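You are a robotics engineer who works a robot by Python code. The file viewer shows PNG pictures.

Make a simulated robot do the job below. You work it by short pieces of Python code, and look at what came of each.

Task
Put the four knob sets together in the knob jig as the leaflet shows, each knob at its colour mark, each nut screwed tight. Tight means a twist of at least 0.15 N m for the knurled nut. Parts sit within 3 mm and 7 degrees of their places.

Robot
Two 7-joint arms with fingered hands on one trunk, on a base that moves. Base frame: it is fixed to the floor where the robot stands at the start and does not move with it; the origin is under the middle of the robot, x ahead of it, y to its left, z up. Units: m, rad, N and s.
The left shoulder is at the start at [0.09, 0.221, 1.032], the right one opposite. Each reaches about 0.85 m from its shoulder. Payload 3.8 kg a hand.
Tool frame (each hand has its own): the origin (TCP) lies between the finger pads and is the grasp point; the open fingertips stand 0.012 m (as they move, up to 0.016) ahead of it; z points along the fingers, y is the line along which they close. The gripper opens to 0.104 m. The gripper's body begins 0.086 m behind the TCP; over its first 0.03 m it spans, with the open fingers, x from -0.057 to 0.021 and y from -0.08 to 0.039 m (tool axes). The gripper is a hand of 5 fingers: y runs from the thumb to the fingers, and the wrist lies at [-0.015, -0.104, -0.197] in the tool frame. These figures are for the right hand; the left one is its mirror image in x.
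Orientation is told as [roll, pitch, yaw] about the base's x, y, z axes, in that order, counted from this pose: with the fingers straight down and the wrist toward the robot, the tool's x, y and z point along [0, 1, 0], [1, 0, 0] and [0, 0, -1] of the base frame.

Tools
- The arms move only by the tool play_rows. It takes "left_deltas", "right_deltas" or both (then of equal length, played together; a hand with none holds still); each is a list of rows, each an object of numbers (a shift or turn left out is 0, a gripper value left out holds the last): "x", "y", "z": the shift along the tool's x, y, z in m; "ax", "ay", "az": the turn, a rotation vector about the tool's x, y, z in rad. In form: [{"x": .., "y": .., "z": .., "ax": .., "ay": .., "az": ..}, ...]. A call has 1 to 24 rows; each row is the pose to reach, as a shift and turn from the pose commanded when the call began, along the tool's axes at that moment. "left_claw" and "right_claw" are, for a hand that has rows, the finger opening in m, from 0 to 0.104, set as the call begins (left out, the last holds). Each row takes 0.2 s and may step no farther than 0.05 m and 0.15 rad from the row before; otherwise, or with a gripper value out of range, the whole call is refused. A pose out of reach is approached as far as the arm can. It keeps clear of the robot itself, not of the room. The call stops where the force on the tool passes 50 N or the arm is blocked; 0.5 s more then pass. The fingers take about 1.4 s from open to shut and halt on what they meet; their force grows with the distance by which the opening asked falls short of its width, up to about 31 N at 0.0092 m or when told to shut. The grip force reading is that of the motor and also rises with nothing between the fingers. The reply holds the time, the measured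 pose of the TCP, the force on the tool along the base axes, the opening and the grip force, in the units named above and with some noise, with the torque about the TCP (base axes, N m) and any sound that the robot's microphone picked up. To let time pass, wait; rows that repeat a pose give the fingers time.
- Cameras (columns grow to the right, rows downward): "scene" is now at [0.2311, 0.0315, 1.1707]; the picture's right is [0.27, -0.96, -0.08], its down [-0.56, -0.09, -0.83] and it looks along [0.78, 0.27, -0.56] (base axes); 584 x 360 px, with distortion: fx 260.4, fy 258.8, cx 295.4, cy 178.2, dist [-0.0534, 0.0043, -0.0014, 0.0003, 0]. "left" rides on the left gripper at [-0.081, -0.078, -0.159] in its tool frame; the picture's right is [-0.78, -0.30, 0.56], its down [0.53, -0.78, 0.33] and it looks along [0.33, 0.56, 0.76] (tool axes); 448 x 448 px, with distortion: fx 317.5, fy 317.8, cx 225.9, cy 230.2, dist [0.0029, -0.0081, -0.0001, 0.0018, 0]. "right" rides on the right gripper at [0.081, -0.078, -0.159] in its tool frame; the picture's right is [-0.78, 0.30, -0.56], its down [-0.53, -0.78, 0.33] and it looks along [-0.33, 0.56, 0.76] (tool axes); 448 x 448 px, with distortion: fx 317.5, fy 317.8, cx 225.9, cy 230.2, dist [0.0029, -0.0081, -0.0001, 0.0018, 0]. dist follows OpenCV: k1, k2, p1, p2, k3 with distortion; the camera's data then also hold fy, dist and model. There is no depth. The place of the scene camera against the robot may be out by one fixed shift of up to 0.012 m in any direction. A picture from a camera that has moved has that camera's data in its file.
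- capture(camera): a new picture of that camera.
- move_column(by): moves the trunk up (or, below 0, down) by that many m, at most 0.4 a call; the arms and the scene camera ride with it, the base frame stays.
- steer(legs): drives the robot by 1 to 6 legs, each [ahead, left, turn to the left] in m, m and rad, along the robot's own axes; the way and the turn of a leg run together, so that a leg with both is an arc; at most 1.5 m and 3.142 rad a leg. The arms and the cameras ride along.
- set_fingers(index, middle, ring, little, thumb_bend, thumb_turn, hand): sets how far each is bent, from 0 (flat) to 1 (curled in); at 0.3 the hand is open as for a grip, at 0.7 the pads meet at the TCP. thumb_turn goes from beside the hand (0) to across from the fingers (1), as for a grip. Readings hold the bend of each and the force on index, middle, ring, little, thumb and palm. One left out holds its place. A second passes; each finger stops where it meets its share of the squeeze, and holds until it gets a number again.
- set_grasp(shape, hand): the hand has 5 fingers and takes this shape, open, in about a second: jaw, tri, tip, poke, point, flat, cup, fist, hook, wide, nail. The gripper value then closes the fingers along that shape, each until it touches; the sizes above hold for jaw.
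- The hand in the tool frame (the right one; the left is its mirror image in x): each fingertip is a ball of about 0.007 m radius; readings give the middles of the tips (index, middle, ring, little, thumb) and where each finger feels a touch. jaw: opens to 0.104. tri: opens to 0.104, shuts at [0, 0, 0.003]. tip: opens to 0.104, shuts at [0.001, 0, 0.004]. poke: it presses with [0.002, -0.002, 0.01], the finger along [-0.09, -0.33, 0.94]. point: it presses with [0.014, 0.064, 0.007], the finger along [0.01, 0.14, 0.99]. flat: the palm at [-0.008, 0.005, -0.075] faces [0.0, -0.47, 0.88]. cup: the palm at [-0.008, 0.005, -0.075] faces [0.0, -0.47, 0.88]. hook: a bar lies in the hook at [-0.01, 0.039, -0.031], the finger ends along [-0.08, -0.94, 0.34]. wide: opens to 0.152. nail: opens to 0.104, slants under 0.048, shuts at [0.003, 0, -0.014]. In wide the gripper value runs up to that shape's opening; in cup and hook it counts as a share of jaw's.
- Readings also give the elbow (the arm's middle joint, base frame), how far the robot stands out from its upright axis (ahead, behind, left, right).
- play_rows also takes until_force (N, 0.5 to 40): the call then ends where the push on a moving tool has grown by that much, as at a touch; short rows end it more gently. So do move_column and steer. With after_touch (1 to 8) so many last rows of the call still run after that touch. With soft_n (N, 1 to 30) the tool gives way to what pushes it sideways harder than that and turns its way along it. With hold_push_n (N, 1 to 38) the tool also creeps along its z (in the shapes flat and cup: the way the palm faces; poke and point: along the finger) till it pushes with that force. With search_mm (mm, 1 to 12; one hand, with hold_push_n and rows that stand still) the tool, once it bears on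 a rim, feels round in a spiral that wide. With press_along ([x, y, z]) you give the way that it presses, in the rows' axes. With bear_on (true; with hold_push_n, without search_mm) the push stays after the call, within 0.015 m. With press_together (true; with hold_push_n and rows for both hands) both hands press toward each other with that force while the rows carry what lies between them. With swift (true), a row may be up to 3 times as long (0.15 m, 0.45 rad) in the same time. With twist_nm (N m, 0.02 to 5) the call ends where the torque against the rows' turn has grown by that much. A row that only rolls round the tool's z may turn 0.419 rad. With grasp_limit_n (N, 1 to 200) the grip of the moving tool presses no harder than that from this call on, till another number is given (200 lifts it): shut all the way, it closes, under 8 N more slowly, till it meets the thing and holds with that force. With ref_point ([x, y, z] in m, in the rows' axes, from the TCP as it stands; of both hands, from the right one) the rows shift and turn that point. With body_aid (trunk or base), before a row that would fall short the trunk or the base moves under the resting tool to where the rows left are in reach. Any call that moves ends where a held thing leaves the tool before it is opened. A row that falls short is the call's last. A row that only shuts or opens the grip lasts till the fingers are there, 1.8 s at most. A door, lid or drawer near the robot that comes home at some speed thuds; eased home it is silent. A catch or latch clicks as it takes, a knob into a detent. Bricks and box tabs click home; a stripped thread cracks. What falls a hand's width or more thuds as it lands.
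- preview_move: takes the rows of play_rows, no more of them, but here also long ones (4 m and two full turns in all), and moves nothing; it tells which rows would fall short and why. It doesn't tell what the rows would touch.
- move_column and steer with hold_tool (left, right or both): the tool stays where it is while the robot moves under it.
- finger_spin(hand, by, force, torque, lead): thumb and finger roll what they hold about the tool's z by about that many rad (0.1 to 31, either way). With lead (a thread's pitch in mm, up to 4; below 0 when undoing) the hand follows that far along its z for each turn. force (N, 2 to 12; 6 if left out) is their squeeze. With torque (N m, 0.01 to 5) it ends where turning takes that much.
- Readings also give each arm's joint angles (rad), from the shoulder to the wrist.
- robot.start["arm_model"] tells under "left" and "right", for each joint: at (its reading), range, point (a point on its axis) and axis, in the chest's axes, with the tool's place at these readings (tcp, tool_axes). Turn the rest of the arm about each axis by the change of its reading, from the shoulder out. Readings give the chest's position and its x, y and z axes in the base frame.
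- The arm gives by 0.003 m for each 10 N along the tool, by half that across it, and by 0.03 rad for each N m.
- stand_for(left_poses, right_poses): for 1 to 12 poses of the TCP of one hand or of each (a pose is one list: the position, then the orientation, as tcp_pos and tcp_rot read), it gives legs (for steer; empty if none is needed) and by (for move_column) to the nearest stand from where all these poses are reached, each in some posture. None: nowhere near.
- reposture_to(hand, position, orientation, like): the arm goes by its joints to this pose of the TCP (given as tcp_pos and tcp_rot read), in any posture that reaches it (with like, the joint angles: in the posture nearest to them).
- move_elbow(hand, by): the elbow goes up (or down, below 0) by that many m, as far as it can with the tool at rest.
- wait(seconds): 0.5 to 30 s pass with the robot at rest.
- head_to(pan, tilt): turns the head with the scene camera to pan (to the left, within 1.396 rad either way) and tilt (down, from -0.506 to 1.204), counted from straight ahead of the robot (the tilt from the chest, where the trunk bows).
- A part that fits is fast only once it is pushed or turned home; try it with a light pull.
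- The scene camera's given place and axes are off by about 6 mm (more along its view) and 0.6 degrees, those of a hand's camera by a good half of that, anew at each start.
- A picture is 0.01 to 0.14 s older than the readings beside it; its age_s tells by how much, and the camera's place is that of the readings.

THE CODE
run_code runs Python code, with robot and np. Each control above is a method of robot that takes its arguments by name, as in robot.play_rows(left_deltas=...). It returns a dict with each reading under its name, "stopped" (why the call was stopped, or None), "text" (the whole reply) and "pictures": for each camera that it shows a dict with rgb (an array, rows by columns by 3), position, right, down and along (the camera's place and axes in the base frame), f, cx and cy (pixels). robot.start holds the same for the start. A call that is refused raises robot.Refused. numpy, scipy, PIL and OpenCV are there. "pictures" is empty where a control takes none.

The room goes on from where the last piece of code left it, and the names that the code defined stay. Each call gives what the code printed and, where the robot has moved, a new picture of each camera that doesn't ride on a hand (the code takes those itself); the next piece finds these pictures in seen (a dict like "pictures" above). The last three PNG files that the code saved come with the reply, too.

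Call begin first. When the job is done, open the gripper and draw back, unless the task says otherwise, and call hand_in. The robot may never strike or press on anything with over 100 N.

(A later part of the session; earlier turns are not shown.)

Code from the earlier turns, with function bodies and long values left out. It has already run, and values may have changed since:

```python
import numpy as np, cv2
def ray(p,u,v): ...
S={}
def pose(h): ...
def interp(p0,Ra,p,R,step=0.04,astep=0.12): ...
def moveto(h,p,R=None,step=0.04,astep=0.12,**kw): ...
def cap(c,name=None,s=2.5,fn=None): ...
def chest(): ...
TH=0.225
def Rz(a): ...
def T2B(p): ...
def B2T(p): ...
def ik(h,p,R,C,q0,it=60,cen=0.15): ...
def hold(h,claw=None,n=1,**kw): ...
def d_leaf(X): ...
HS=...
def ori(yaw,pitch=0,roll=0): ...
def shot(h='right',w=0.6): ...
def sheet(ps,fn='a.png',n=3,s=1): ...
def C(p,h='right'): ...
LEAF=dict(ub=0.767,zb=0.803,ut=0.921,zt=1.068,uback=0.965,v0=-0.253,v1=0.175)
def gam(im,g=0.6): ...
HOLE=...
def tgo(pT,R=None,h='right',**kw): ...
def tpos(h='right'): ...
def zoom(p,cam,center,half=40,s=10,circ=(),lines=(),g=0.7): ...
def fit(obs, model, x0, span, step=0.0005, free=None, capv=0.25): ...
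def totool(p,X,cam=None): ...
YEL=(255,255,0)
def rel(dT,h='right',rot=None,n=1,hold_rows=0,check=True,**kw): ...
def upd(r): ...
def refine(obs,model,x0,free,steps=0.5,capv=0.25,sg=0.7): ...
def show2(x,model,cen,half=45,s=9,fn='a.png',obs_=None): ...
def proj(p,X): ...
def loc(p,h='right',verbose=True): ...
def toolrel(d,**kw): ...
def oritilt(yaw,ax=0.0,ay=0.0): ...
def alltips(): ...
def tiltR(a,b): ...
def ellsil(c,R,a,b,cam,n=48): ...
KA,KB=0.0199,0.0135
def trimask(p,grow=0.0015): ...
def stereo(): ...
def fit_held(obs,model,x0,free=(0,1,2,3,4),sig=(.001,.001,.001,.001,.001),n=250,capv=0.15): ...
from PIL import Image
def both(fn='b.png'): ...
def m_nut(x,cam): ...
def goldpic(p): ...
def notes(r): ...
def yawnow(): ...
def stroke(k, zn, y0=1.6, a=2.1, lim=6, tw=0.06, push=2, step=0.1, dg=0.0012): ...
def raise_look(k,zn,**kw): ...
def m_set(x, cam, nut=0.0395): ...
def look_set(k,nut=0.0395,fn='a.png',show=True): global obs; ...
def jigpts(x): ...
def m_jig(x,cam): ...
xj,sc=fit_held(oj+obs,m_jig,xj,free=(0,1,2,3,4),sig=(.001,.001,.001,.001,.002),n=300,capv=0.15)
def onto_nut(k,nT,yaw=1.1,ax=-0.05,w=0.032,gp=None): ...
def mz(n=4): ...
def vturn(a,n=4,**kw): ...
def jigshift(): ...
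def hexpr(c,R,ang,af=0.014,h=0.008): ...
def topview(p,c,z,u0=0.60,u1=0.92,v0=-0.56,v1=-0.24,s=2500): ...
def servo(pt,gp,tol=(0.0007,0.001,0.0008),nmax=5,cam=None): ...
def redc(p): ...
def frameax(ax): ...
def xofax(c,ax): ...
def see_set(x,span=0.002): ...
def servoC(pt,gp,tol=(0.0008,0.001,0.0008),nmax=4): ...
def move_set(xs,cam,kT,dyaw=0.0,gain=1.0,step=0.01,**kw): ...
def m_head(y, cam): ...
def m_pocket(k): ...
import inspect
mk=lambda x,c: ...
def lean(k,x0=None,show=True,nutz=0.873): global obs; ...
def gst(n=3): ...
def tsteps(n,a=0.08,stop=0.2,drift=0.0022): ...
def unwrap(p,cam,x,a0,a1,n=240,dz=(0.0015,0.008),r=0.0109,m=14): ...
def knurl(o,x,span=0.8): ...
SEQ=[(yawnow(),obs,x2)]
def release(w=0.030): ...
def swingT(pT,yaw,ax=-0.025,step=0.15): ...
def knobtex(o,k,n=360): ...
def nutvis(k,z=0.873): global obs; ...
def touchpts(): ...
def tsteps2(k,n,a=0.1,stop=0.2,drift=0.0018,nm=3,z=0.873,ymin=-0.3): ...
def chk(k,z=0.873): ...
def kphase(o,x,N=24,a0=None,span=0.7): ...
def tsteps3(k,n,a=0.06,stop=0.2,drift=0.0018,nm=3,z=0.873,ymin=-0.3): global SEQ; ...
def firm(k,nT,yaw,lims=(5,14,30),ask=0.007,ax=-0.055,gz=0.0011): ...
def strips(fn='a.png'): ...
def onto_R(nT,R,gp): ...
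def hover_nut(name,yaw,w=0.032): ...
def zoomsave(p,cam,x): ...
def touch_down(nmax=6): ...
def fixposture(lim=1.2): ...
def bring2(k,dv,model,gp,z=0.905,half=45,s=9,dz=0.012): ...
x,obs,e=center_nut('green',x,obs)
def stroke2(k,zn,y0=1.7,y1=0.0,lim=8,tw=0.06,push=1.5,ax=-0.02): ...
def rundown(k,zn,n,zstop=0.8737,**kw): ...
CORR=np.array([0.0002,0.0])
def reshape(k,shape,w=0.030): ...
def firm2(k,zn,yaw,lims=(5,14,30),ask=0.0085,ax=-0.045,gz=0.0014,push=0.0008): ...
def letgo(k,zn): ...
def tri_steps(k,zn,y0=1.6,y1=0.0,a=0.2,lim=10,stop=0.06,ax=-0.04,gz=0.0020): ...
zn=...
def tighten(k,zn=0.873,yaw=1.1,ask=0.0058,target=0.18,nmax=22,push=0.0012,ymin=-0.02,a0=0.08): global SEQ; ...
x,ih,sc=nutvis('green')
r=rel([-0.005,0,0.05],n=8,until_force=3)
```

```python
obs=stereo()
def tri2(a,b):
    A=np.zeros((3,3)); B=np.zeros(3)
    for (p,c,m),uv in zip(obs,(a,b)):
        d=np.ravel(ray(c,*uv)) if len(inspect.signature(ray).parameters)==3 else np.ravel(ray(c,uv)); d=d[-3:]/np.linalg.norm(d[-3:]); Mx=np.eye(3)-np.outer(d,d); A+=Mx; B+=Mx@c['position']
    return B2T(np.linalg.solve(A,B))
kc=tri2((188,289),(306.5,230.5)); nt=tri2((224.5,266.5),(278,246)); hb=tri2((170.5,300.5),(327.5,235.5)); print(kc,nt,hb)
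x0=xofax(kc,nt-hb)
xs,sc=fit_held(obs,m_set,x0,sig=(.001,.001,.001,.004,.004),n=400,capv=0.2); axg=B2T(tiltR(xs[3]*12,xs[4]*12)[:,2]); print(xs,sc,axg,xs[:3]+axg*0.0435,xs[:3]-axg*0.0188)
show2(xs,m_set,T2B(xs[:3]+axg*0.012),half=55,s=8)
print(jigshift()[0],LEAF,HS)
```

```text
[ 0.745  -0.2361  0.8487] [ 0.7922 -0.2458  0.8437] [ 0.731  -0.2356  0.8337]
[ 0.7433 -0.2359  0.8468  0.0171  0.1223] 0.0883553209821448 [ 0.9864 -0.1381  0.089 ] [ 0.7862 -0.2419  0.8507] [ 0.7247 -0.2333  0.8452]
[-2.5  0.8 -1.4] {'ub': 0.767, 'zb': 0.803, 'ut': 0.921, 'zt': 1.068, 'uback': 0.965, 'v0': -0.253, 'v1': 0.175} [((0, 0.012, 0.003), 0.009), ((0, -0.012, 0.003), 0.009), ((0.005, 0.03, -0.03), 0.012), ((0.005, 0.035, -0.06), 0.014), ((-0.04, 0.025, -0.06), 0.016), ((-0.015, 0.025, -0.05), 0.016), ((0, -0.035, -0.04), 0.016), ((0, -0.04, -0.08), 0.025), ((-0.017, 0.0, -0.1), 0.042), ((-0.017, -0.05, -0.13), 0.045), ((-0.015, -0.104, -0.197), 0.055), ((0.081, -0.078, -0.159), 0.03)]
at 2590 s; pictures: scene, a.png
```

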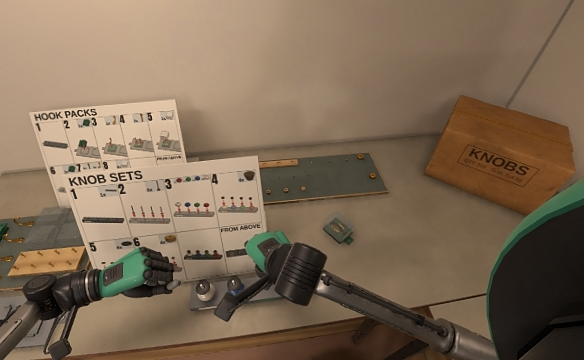

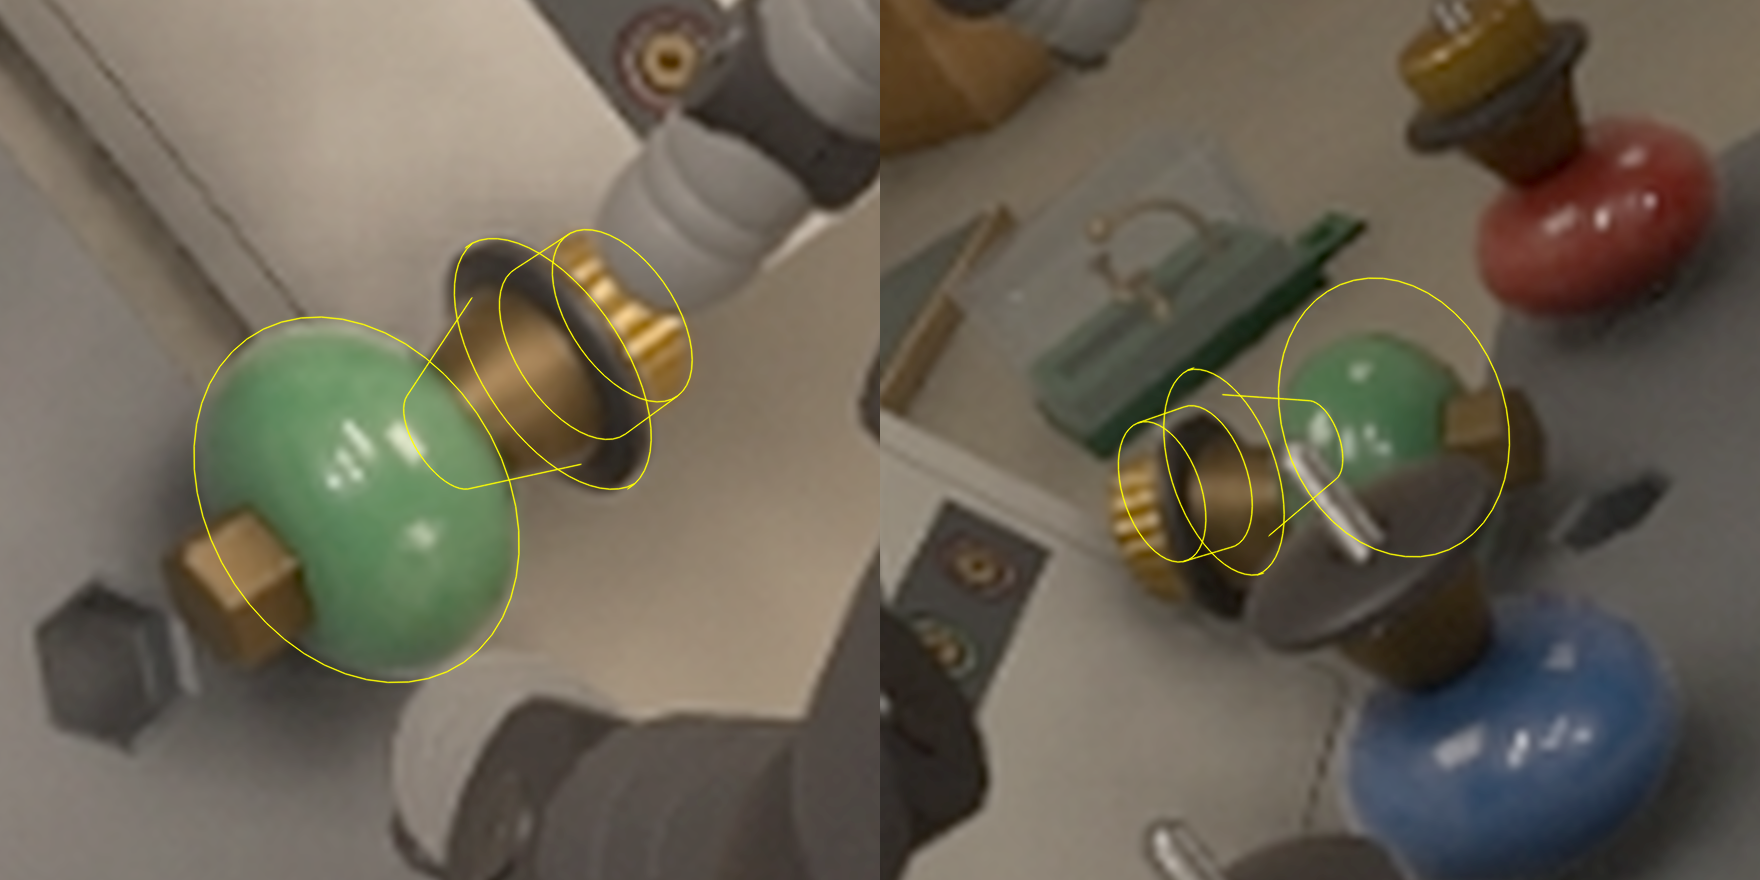

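```python
res_=[]
for u0 in (0.747,0.750,0.753):
    res_.append(fit_held(obs,m_set,xofax([u0,-0.2365,0.8408],[0.99,-0.14,0.06]),sig=(.001,.001,.0004,.004,.004),n=250,capv=0.2))
xs,sc=max(res_,key=lambda r:r[1]); axg=B2T(tiltR(xs[3]*12,xs[4]*12)[:,2]); print([round(r[1],3) for r in res_],xs,axg,xs[:3]+axg*0.0435,xs[:3]-axg*0.0188)
sheet([zoom(p,c,T2B(xs[:3]+axg*0.004),half=62,s=7.2,lines=[(L,YEL) for L in m_set(xs,c)+m_pocket('green')+m_jig(xj,c)+m_set(np.r_[HOLE['red'][:2],0.834,0,0],c)[:1]+m_set(np.r_[HOLE['blue'][:2],0.834,0,0],c)[:1]]) for p,c,m in obs],'a.png',n=2)
sheet([zoom(p,c,T2B([0.727,-0.2,0.83]),half=200,s=2.25,lines=[(L,YEL) for L in m_jig(xj,c)+[l for k in HOLE for l in m_set(np.r_[HOLE[k][:2],0.834,0,0],c)[:1]]]) for p,c,m in obs],'b.png',n=2)
```

```text
[np.float64(0.094), np.float64(0.094), np.float64(0.095)] [ 0.7481 -0.2371  0.8395  0.0178  0.1231] [ 0.9866 -0.1429  0.0784] [ 0.791  -0.2434  0.8429] [ 0.7296 -0.2345  0.8381]
at 2590 s; pictures: a.png, b.png
```

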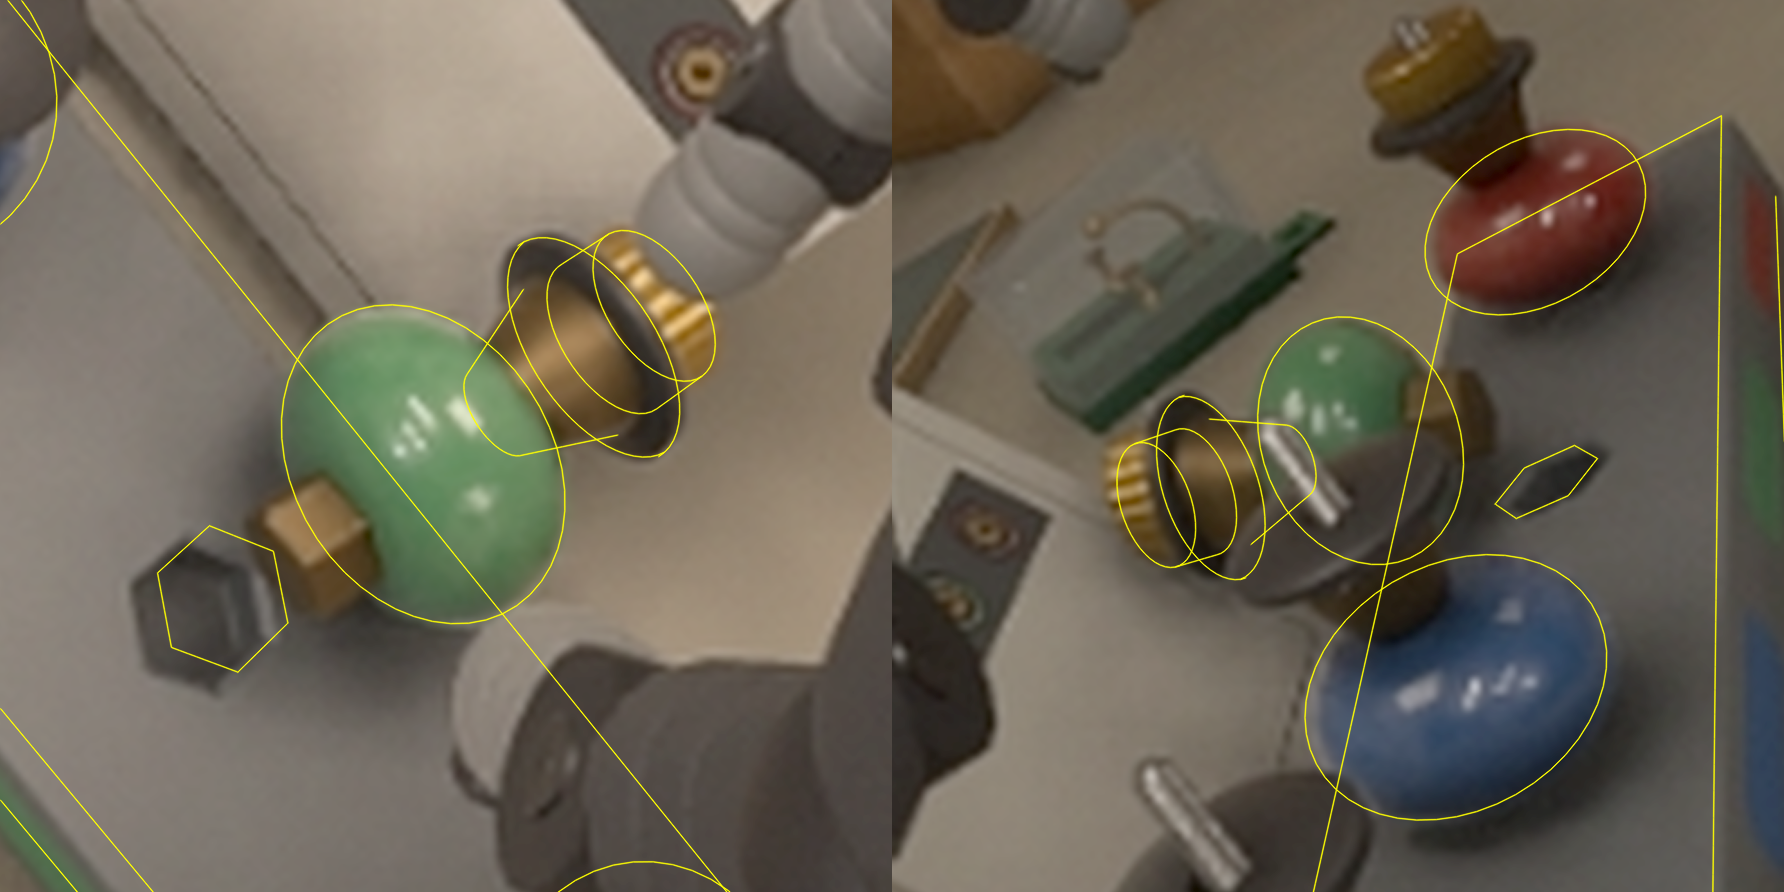

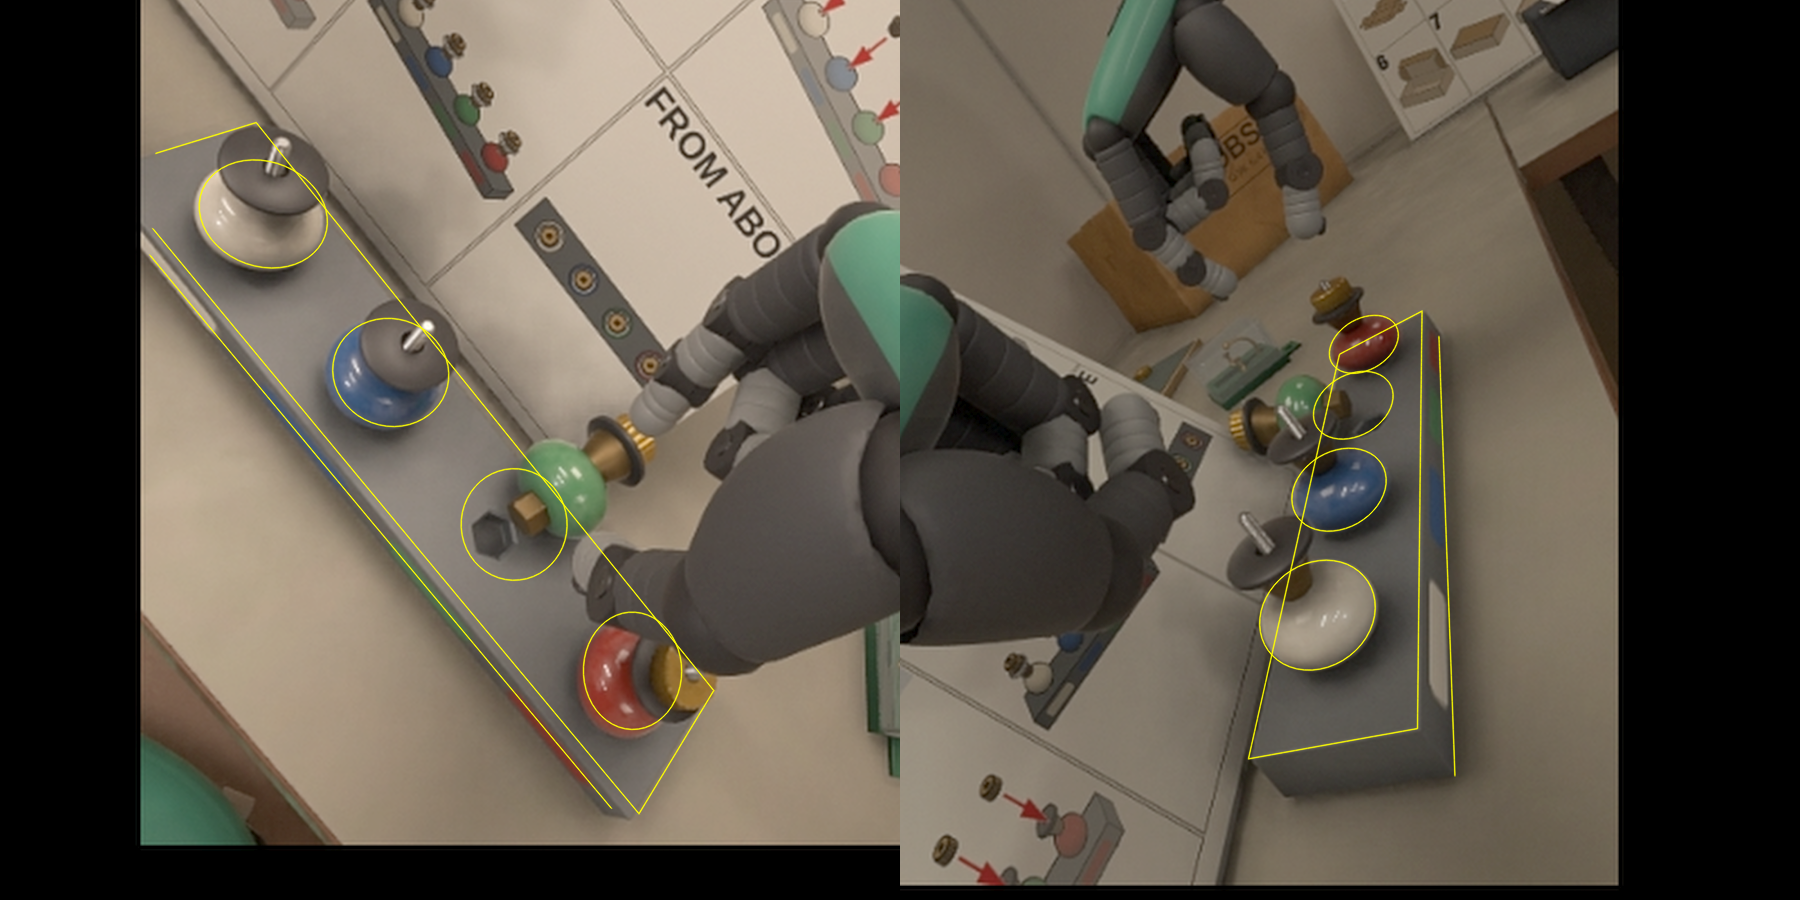

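```python
for j,h in enumerate(('right','left')):
    p=dict(obs[j][0]); p.pop('loc',None); loc(p,h)
    p=dict(SEQ[-2][1][j][0]); p.pop('loc',None); print('before:',end=' '); loc(p,h)
ob0=[(obs[0][0],C(obs[0][0]),None),(obs[1][0],C(obs[1][0],'left'),None)]
print('kinematic',np.round((refine(ob0,m_jig,xj,[0,1,2],capv=0.15)[0]-xj)*1000,1))
# the left camera has not moved: compare its pictures before and after
a=SEQ[-2][1][1][0]['rgb']; b=obs[1][0]['rgb']
def shift(box):
    x0,y0,x1,y1=box; A=cv2.cvtColor(a[y0:y1,x0:x1],cv2.COLOR_RGB2GRAY).astype(np.float32); B=cv2.cvtColor(b[y0:y1,x0:x1],cv2.COLOR_RGB2GRAY).astype(np.float32)
    W=np.eye(2,3,dtype=np.float32); cc,W=cv2.findTransformECC(A,B,W,cv2.MOTION_TRANSLATION); return np.round(W[:,2],2),round(cc,3)
for n,box in dict(white=(270,280,350,360),jigend=(280,360,385,420),leaflet=(110,335,230,445),mailer=(330,20,420,110),red=(325,192,375,222),blue=(310,255,380,295)).items(): print(n,shift(box))
```

```text
loc right 70 pts [-2.8  0.   0.6] [ 2.2 -1.4 -3.4] res 0.08
before: loc right 52 pts [0.4 0.2 0.8] [ 0.2 -0.5 -0.1] res 0.04
loc left 9 pts [-0.7 -0.7  0.1] [ 0.   0.1 -0.3] res 0.11
before: loc left 10 pts [ 0.  -0.1  0.1] [ 0.2 -0.  -0.2] res 0.02
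kinematic [-0.5  1.2 -0.5  0.   0. ]
white (array([-0.21, -0.41], dtype=float32), 0.991)
jigend (array([-0.52, -0.37], dtype=float32), 0.95)
leaflet (array([-1.67,  0.04], dtype=float32), 0.997)
mailer (array([0.  , 0.02], dtype=float32), 1.0)
red (array([ 0.11, -0.8 ], dtype=float32), 0.712)
blue (array([-0.34, -0.01], dtype=float32), 0.99)
at 2590 s; pictures: none, as the robot has not moved
```

```python
tgo([0.715,-0.245,0.94],ori(0.35)); upd(robot.set_grasp(shape='tri',hand='right')); hold('right',0.047,n=2,grasp_limit_n=200)
upd(robot.wait(seconds=0.5)); pl=cap('left',s=0); cl=C(pl,'left'); t,R=pose('right'); print(S['right_fingertips'])
grid=[(np.array([t+R@np.array([0.008,y,z]) for z in np.linspace(-0.09,0.01,5)]),(0,255,255) if abs(y)<1e-6 else YEL) for y in np.arange(-0.06,0.061,0.02)]+[(np.array([t+R@np.array([0.008,y,z]) for y in np.linspace(-0.06,0.06,5)]),(0,255,255) if abs(z)<1e-6 else YEL) for z in np.arange(-0.08,0.01,0.02)]
ys=np.arange(0.08,-0.08,-0.000125); zs=np.arange(-0.11,0.02,0.000125); Y,Z=np.meshgrid(ys,zs)
uv=proj(cl,t+np.c_[np.full(Y.size,0.004),Y.ravel(),Z.ravel()]@R.T).astype(np.float32)
im=gam(cv2.remap(pl['rgb'],uv[:,0].reshape(Y.shape),uv[:,1].reshape(Y.shape),cv2.INTER_CUBIC),0.6).copy()
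for y in np.arange(-0.06,0.061,0.02): x_=int((0.08-y)*8000); cv2.line(im,(x_,0),(x_,im.shape[0]),(255,255,0),1); cv2.putText(im,'%d'%round(y*1000),(x_+3,16),0,0.6,(255,255,0),1)
for z in np.arange(-0.10,0.011,0.02): y_=int((z+0.11)*8000); cv2.line(im,(0,y_),(im.shape[1],y_),(255,255,0),1); cv2.putText(im,'%d'%round(z*1000),(3,y_-3),0,0.6,(255,255,0),1)
Image.fromarray(im).save('a.png')
```

```text
[[0.0093, 0.0298, 0.0039], [-0.0087, 0.0307, 0.004], [-0.0251, -0.0057, -0.0554], [-0.0359, -0.0076, -0.0621], [-0.0001, -0.0318, 0.0031]]
at 2594 s; pictures: scene, a.png
```

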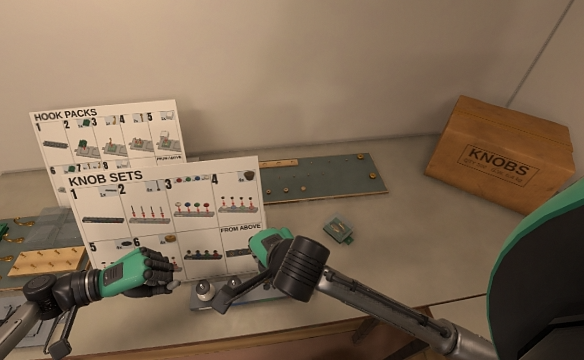

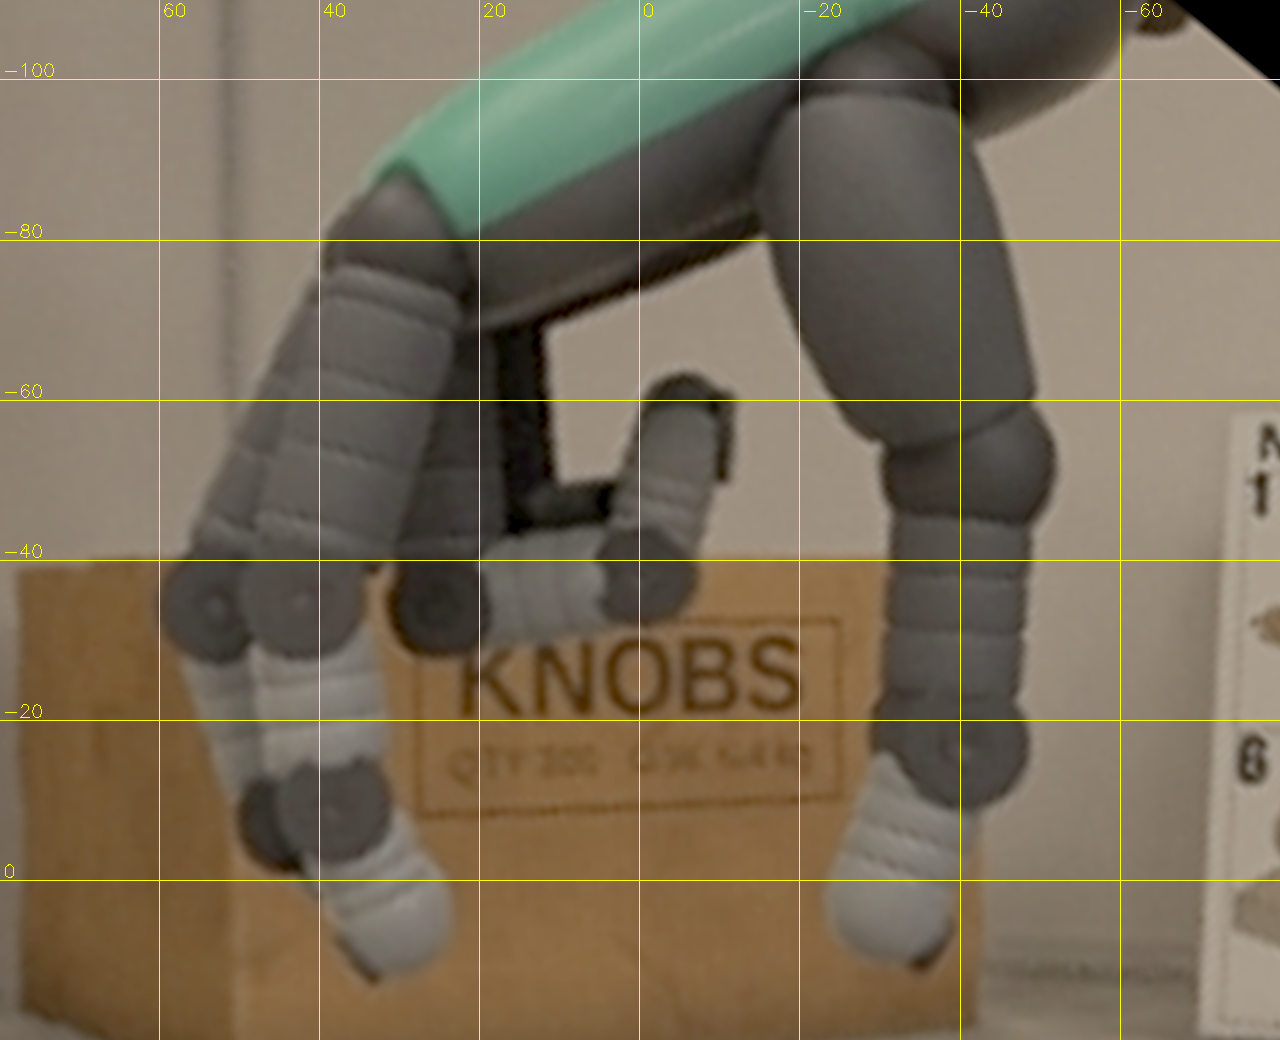

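```python
def handsph(w=0.047,shape='tri'):
    d=(w-0.047)/2*1000; out=[]
    def chain(pts):
        for a,b in zip(pts[:-1],pts[1:]):
            for s in np.linspace(0,1,6): out.append((np.array(a)*(1-s)+np.array(b)*s)/1000)
    xi=9 if shape=='tri' else 0.5
    chain([(xi,30.5+d,4,7.3),(xi+0.5,38+d*0.85,-9,7.5),(xi+1.5,42+d*0.5,-35,8.5),(12,30,-79,10)])
    chain([(xi,33+d,9.5,3),(xi,33+d,9.5,3)])
    if shape=='tri': chain([(-9,30.7+d,4,7.3),(-9,44+d*0.85,-7,7.5),(-9,52+d*0.5,-34,8.5),(-8,32,-80,10)]); chain([(-13,33+d,10,2.5),(-5,33+d,10,2.5)])
    else: chain([(-9,-4,-47,7.3),(-9,2,-30,7.5),(-9,30,-28,8.5),(-8,32,-80,10)])
    chain([(0,-31.5-d,3,7.7),(0,-40-d*0.8,-17,9),(0,-41-d*0.4,-52,11),(5,-29,-92,15)]); chain([(-4,-35-d,9.5,2.5),(4,-35-d,9.5,2.5)])
    chain([(-25,-6,-56,7),(-27,-1,-38,7),(-28,25,-34,8),(-28,25,-78,10)]); chain([(-36,-8,-62,6.5),(-42,-5,-47,7),(-46,14,-46,7.5),(-47,18,-82,10)])
    chain([(8,15,-92,15),(-42,8,-92,15)]); chain([(5,-30,-112,18),(-38,-30,-112,18)]); out+= [np.array([-0.017,-0.06,-0.145,0.042]),np.array([-0.015,-0.104,-0.197,0.055]),np.array([0.081,-0.078,-0.159,0.03])]
    return np.array(out)
PROF=np.array([(KA*np.cos(e),KB*np.sin(e)) for e in np.linspace(-np.pi/2,np.pi/2,25)]+[(0.006+0.0051*s,0.012+0.014*s) for s in np.linspace(0,1,8)]+[(r,z) for r in (0.012,0.014,0.016) for z in (0.026,0.029)]+[(0.011,z) for z in np.linspace(0.029,0.0395,6)]+[(r,0.0395) for r in (0.004,0.008)]+[(0.0025,0.043),(0,0.0435),(0.008,-0.0135),(0.008,-0.019),(0,-0.019)])
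def dset(P,c,ax=np.array([0,0,1.0]),prof=PROF):
    d=P-c; h=d@ax; r=np.linalg.norm(d-np.outer(h,ax),axis=1); return np.hypot(r[:,None]-prof[:,0],h[:,None]-prof[:,1]).min(1)
def clear_all(tT,R,w,shape='tri',sets=('blue','red','white'),own=None):
    H=handsph(w,shape); P=np.array(tT)+H[:,:3]@(Rz(-TH)@R).T; r=H[:,3]; o={}
    for k in sets: o[k]=(dset(P,np.r_[HOLE[k][:2],0.834])-r).min()
    o['leaf']=min(d_leaf(T2B(p))-rr for p,rr in zip(P,r))
    dj=np.linalg.norm(np.maximum(np.abs(P-[0.727,-0.2003,0.81])-[0.0277,0.145,0.011],0),axis=1); o['jig']=(dj-r).min(); o['table']=(P[:,2]-r-0.799).min()
    if own is not None: o['own']=(dset(P,own[0],own[1],PROF[25:])-r).min()
    return {k:round(float(v)*1000,1) for k,v in o.items()}
ob0=[(obs[0][0],C(obs[0][0]),obs[0][2]),(obs[1][0],C(obs[1][0],'left'),None)]
xs,sc=fit_held(ob0,m_set,xofax([0.7505,-0.2368,0.8405],axg),sig=(.001,.001,.0004,.003,.003),n=250,capv=0.2); axg=B2T(tiltR(xs[3]*12,xs[4]*12)[:,2]); print(xs,sc,axg)
KG=xs[:3]; rows=[]
for yaw in (1.1,1.2,1.3,1.43,1.55):
    for ay in (-0.4,-0.3,-0.2,-0.1,0,0.1):
        for ax in (-0.15,0,0.15):
            R=oritilt(yaw,ax,ay); tT=KG-B2T(R@np.array([0,0,0.002])); c=clear_all(tT,R,0.047,own=(KG,axg)); rows.append((min(c.values()),yaw,ay,ax,c))
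for r in sorted(rows,key=lambda r:-r[0])[:12]: print(r)
print(B2T(oritilt(1.43,0,-0.3)[:,2]))
```

```text
[ 0.7501 -0.237   0.8394  0.0183  0.1225] 0.09571508725912503 [ 0.9855 -0.147   0.0843]
(7.9, 1.43, 0, 0, {'blue': 11.9, 'red': 8.2, 'white': 76.1, 'leaf': 8.4, 'jig': 7.9, 'table': 29.9, 'own': 13.9})
(7.9, 1.55, 0, 0, {'blue': 10.3, 'red': 10.5, 'white': 72.4, 'leaf': 9.5, 'jig': 7.9, 'table': 29.9, 'own': 13.8})
(7.0, 1.43, -0.1, 0, {'blue': 10.2, 'red': 7.2, 'white': 74.4, 'leaf': 11.3, 'jig': 7.0, 'table': 29.0, 'own': 15.4})
(7.0, 1.55, -0.1, 0, {'blue': 9.2, 'red': 9.0, 'white': 71.3, 'leaf': 14.6, 'jig': 7.0, 'table': 29.0, 'own': 13.9})
(6.8, 1.3, 0, 0, {'blue': 14.9, 'red': 6.8, 'white': 78.0, 'leaf': 7.9, 'jig': 7.9, 'table': 29.9, 'own': 11.8})
(6.6, 1.3, -0.1, 0, {'blue': 12.5, 'red': 6.6, 'white': 76.1, 'leaf': 8.0, 'jig': 7.0, 'table': 29.0, 'own': 11.6})
(6.3, 1.3, -0.2, 0, {'blue': 9.9, 'red': 6.6, 'white': 74.3, 'leaf': 8.2, 'jig': 6.3, 'table': 28.3, 'own': 11.5})
(6.3, 1.43, -0.2, 0, {'blue': 8.1, 'red': 6.4, 'white': 72.7, 'leaf': 11.5, 'jig': 6.3, 'table': 28.3, 'own': 15.3})
(6.3, 1.55, -0.2, 0, {'blue': 7.9, 'red': 7.7, 'white': 70.2, 'leaf': 14.8, 'jig': 6.3, 'table': 28.3, 'own': 14.0})
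(5.9, 1.2, -0.2, 0, {'blue': 12.2, 'red': 7.7, 'white': 74.9, 'leaf': 5.9, 'jig': 6.3, 'table': 28.3, 'own': 8.5})
(5.7, 1.2, -0.3, 0, {'blue': 9.2, 'red': 8.4, 'white': 72.8, 'leaf': 6.2, 'jig': 5.7, 'table': 27.6, 'own': 8.4})
(5.6, 1.2, -0.1, 0, {'blue': 15.2, 'red': 7.2, 'white': 77.1, 'leaf': 5.6, 'jig': 7.0, 'table': 29.0, 'own': 8.6})
[ 0.2926 -0.0415 -0.9553]
at 2594 s; pictures: none, as the robot has not moved
```

```python
def ikpath(poses,q=None,show=True):
    q=np.array(S['right_joint angles']) if q is None else q; p0,Ra=pose('right')
    for name,pT,R in poses:
        for p,R_ in interp(p0,Ra,T2B(pT),R,step=0.03,astep=0.15): q,e,mg,pts=ik('right',p,R_,chest(),q)
        p0,Ra=T2B(pT),R
        if show: print(name,'e %.4f margin %.2f'%(e,mg),np.round(q,2),'elbow',np.round(B2T(pts[3]),2),clear_all(pT,R,0.047,sets=('red',)))
    return q
print(np.array([j['range'] for j in robot.start['arm_model']['right']['joints']]) if 'joints' in robot.start['arm_model']['right'] else robot.start['arm_model']['right'].keys())
SP=np.array([0.735,-0.47,0.82])
for yd in (-0.6,-0.85,-1.1):
    yr=yd+np.pi; print('put down',yd)
    ikpath([('up',[0.735,-0.3,0.93],ori(0.9)),('over',SP+[0,0,0.1],ori(0.3)),('down',SP,ori(yd)),('over',SP+[0,0,0.08],ori(0.5)),('over',SP+[0,0,0.08],ori(1.5)),('regrip',SP+[0,0,0.004],oritilt(yr,0,-0.68)),('lift',SP+[0,0,0.08],oritilt(1.4,0,0)),('stand',SP+[0,0,0.005],oritilt(0.38,0,0.83))])
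```

```text
dict_keys(['at', 'range', 'point', 'axis', 'slides', 'tcp', 'tool_axes'])
put down -0.6
up e 0.0000 margin 0.27 [ 0.04  1.09 -0.72  2.24  0.49 -0.81  0.46] elbow [ 0.56 -0.69  1.2 ] {'red': 46.2, 'leaf': 60.2, 'jig': 96.5, 'table': 118.5}
over e 0.0000 margin 0.19 [ 0.03  1.66 -1.02  2.32 -0.11 -0.68  1.71] elbow [ 0.56 -0.73  1.35] {'red': 137.7, 'leaf': 198.7, 'jig': 136.0, 'table': 108.5}
down e 0.0000 margin 0.50 [-0.29  0.93 -0.62  2.02 -0.15 -1.34  1.9 ] elbow [ 0.49 -0.68  1.16] {'red': 84.2, 'leaf': 139.5, 'jig': 94.4, 'table': 8.5}
over e 0.0000 margin 0.29 [ 0.03  1.63 -1.04  2.23 -0.17 -0.49  1.59] elbow [ 0.56 -0.73  1.34] {'red': 126.1, 'leaf': 190.6, 'jig': 119.5, 'table': 88.5}
over e 0.0000 margin 0.23 [-0.92  1.89 -0.07  1.94 -0.18  0.32  1.06] elbow [ 0.62 -0.69  1.38] {'red': 108.2, 'leaf': 176.7, 'jig': 110.9, 'table': 88.5}
regrip e 0.1452 margin 0.00 [-1.15  2.13 -0.01  1.67  0.48  0.83 -0.76] elbow [ 0.68 -0.65  1.39] {'red': 110.8, 'leaf': 190.2, 'jig': 90.1, 'table': 8.9}
lift e 0.0000 margin 0.28 [-0.87  1.87 -0.13  1.97 -0.1   0.25  1.04] elbow [ 0.62 -0.7   1.38] {'red': 110.1, 'leaf': 176.2, 'jig': 111.2, 'table': 88.5}
stand e 0.1742 margin 0.00 [-1.15  1.89 -0.02  1.74  1.08  0.86  1.01] elbow [ 0.63 -0.69  1.36] {'red': 121.5, 'leaf': 190.3, 'jig': 97.6, 'table': 7.2}
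put down -0.85
up e 0.0000 margin 0.27 [ 0.04  1.09 -0.72  2.24  0.49 -0.81  0.46] elbow [ 0.56 -0.69  1.2 ] {'red': 46.2, 'leaf': 60.2, 'jig': 96.5, 'table': 118.5}
over e 0.0000 margin 0.19 [ 0.03  1.66 -1.02  2.32 -0.11 -0.68  1.71] elbow [ 0.56 -0.73  1.35] {'red': 137.7, 'leaf': 198.7, 'jig': 136.0, 'table': 108.5}
down e 0.0000 margin 0.54 [-0.4   0.6  -0.36  1.98 -0.29 -1.47  1.78] elbow [ 0.43 -0.63  1.11] {'red': 84.4, 'leaf': 120.6, 'jig': 87.0, 'table': 8.5}
over e 0.0000 margin 0.29 [ 0.03  1.63 -1.04  2.23 -0.17 -0.49  1.59] elbow [ 0.56 -0.73  1.34] {'red': 126.1, 'leaf': 190.6, 'jig': 119.5, 'table': 88.5}
over e 0.0000 margin 0.23 [-0.92  1.89 -0.07  1.94 -0.18  0.32  1.06] elbow [ 0.62 -0.69  1.38] {'red': 108.2, 'leaf': 176.7, 'jig': 110.9, 'table': 88.5}
regrip e 0.0947 margin 0.00 [-1.15  1.82  0.04  1.81  0.35  0.64 -0.62] elbow [ 0.62 -0.7   1.35] {'red': 103.8, 'leaf': 184.8, 'jig': 83.5, 'table': 8.9}
lift e 0.0000 margin 0.27 [-0.88  1.89 -0.13  1.97 -0.03  0.24  0.97] elbow [ 0.62 -0.7   1.38] {'red': 110.1, 'leaf': 176.2, 'jig': 111.2, 'table': 88.5}
stand e 0.1742 margin 0.00 [-1.15  1.89 -0.02  1.74  1.08  0.86  1.01] elbow [ 0.63 -0.69  1.36] {'red': 121.5, 'leaf': 190.3, 'jig': 97.6, 'table': 7.2}
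put down -1.1
up e 0.0000 margin 0.27 [ 0.04  1.09 -0.72  2.24  0.49 -0.81  0.46] elbow [ 0.56 -0.69  1.2 ] {'red': 46.2, 'leaf': 60.2, 'jig': 96.5, 'table': 118.5}
over e 0.0000 margin 0.19 [ 0.03  1.66 -1.02  2.32 -0.11 -0.68  1.71] elbow [ 0.56 -0.73  1.35] {'red': 137.7, 'leaf': 198.7, 'jig': 136.0, 'table': 108.5}
down e 0.0000 margin 0.52 [-0.42  0.15 -0.1   1.92 -0.56 -1.49  1.6 ] elbow [ 0.38 -0.52  1.07] {'red': 92.6, 'leaf': 109.2, 'jig': 81.5, 'table': 8.5}
over e 0.0000 margin 0.29 [-0.85  0.66  0.25  2.23  0.61 -0.74  0.04] elbow [ 0.37 -0.68  1.18] {'red': 126.1, 'leaf': 190.6, 'jig': 119.5, 'table': 88.5}
over e 0.0000 margin 0.57 [-0.53  0.71  0.26  1.94  1.36 -1.25 -1.28] elbow [ 0.43 -0.67  1.15] {'red': 108.2, 'leaf': 176.7, 'jig': 110.9, 'table': 88.5}
regrip e 0.0000 margin 0.40 [-0.57  0.42  0.32  1.69  1.52 -1.16 -2.6 ] elbow [ 0.38 -0.61  1.11] {'red': 97.2, 'leaf': 178.7, 'jig': 78.0, 'table': 8.9}
lift e 0.0000 margin 0.54 [-0.55  0.63  0.31  1.97  1.29 -1.24 -1.21] elbow [ 0.42 -0.66  1.14] {'red': 110.1, 'leaf': 176.2, 'jig': 111.2, 'table': 88.5}
stand e 0.0000 margin 0.73 [-0.4   0.32  0.44  1.42  1.56 -1.2  -0.71] elbow [ 0.41 -0.58  1.09] {'red': 121.5, 'leaf': 190.3, 'jig': 97.6, 'table': 7.2}
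at 2594 s; pictures: none, as the robot has not moved
```

```python
Rp=ori(1.45); GK=np.array([0.0,-0.0004,0.0012])
tgo([0.735,-0.24,0.935],Rp); print(S['right_joint angles'])
tT=KG-B2T(Rp@GK); print(clear_all(tT,Rp,0.047,own=(KG,axg)),clear_all(tT+[0,0,0.035],Rp,0.047,own=(KG,axg)))
r=moveto('right',T2B(tT+[0,0,0.04]),Rp,step=0.015); print(r['stopped'])
xs[2]=0.8402
p,c,y,tl=see_set(xs,span=0.002)
pl=cap('left',s=0); ob0=[(p,c,trimask(p)),(pl,C(pl,'left'),None)]
show2(y,m_set,T2B(y[:3]+axg*0.01),half=70,s=6.4,obs_=ob0)
```

```text
[0.175, 0.824, -0.675, 2.056, 0.979, -0.997, -0.415]
{'blue': 11.2, 'red': 8.8, 'white': 75.0, 'leaf': 8.1, 'jig': 7.1, 'table': 29.1, 'own': 13.2} {'blue': 21.1, 'red': 19.3, 'white': 83.2, 'leaf': 25.7, 'jig': 42.1, 'table': 64.1, 'own': 24.9}
None
[ 0.7504 -0.2378  0.8402] 0.048 in tool [-1.4 -1.5 40.8]
at 2598 s; pictures: scene, a.png
```

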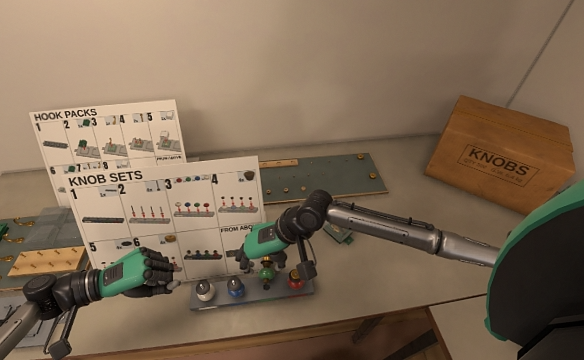

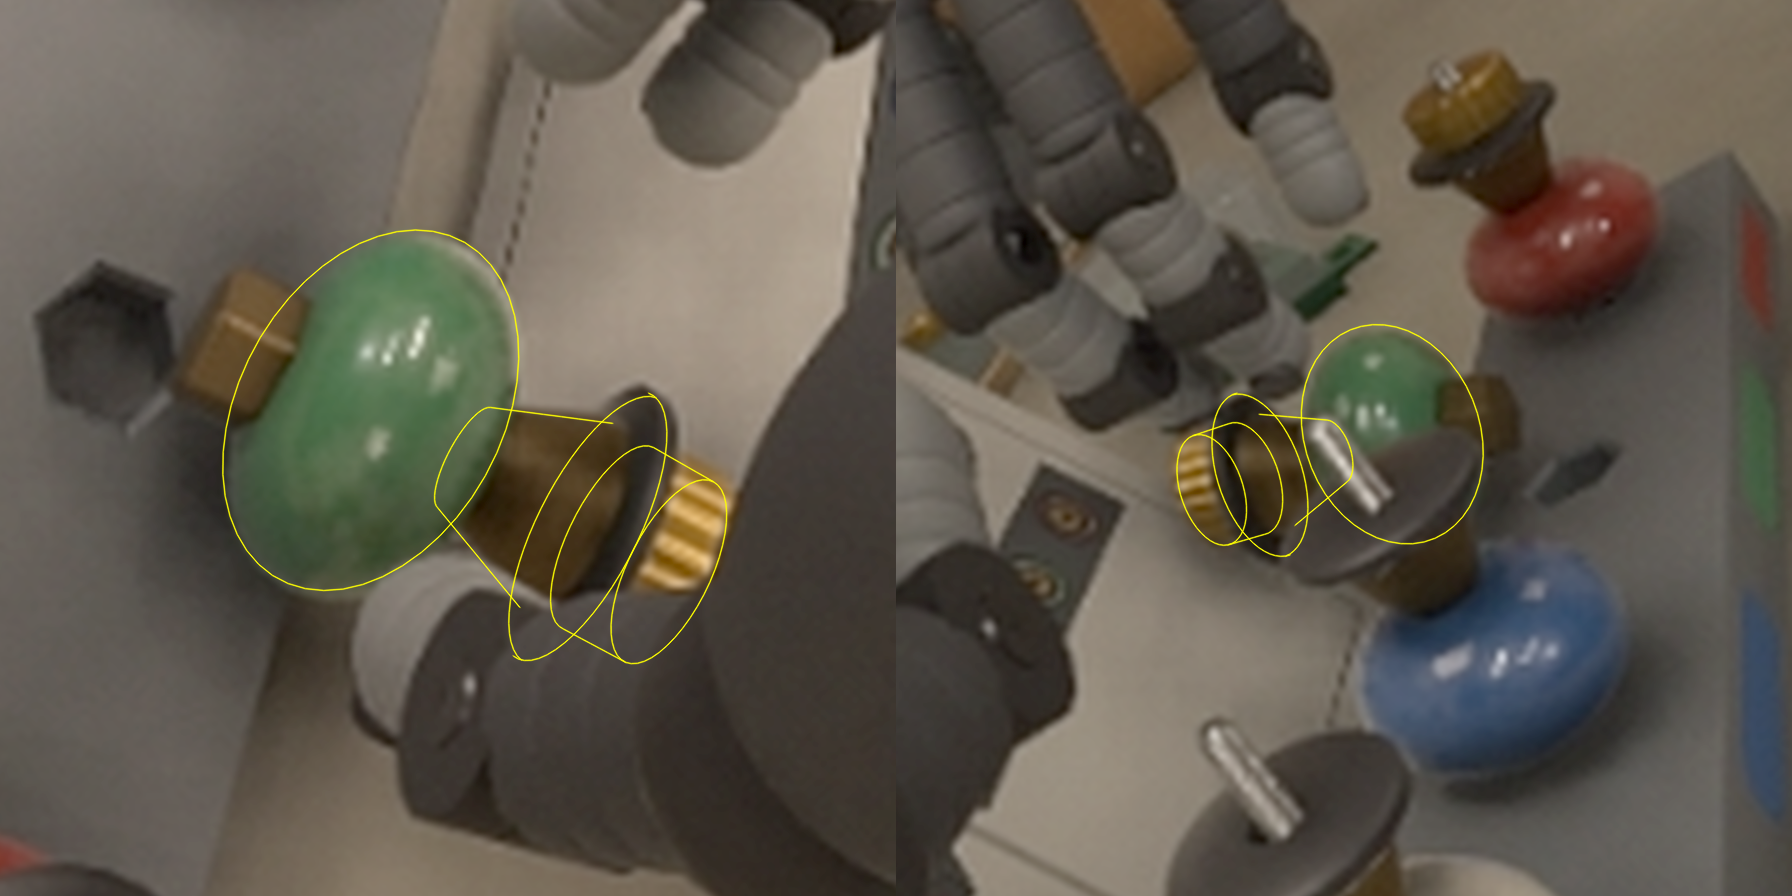

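```python
xs=xofax([0.7503,-0.2378,0.8397],[0.993,-0.08,0.08])
mkn=lambda x,c:[ellsil(T2B(x[:3]),tiltR(x[3]*12,x[4]*12),KA,KB,c)]
def see_knob(x,span=0.0015):
    p=shot(w=0.5); c=C(p); y,sc=fit([(p,c,trimask(p))],mkn,x,span,capv=0.15); tl=totool(p,T2B(y[:3])); print(np.round(y[:3],4),round(sc,3),'in tool',np.round(tl*1000,1),S['right_finger forces']); return p,c,y,tl
p,c,y,tl=see_knob(xs)
r=toolrel(tl-GK-[0,0,0.02],n=6,until_force=2); p,c,y,tl=see_knob(y)
r=toolrel(tl-GK-[0,0,0.009],n=6,until_force=2); p,c,y,tl=see_knob(y); alltips()
pl=cap('left',s=0); ob0=[(p,c,trimask(p)),(pl,C(pl,'left'),None)]
show2(y,m_set,T2B(y[:3]+axg*0.01),half=70,s=6.4,obs_=ob0)
```

```text
[ 0.7506 -0.2384  0.8397] 0.078 in tool [-1.8 -1.9 41.3] [0.0, 0.0, 0.1, 0.1, 0.0, 0.0]
[ 0.7521 -0.2377  0.8397] 0.086 in tool [ 0.2 -1.1 22.2] [0.0, 0.1, 0.0, 0.0, 0.0, 0.0]
[ 0.7514 -0.2388  0.8397] 0.094 in tool [0.1 0.6 9.3] [0.0, 0.1, 0.0, 0.0, 0.0, 0.0]
   no touch tips [0.0093, 0.0298, 0.0039] [-0.0087, 0.0307, 0.004] [-0.0001, -0.0318, 0.0031]
at 2603 s; pictures: scene, a.png
```

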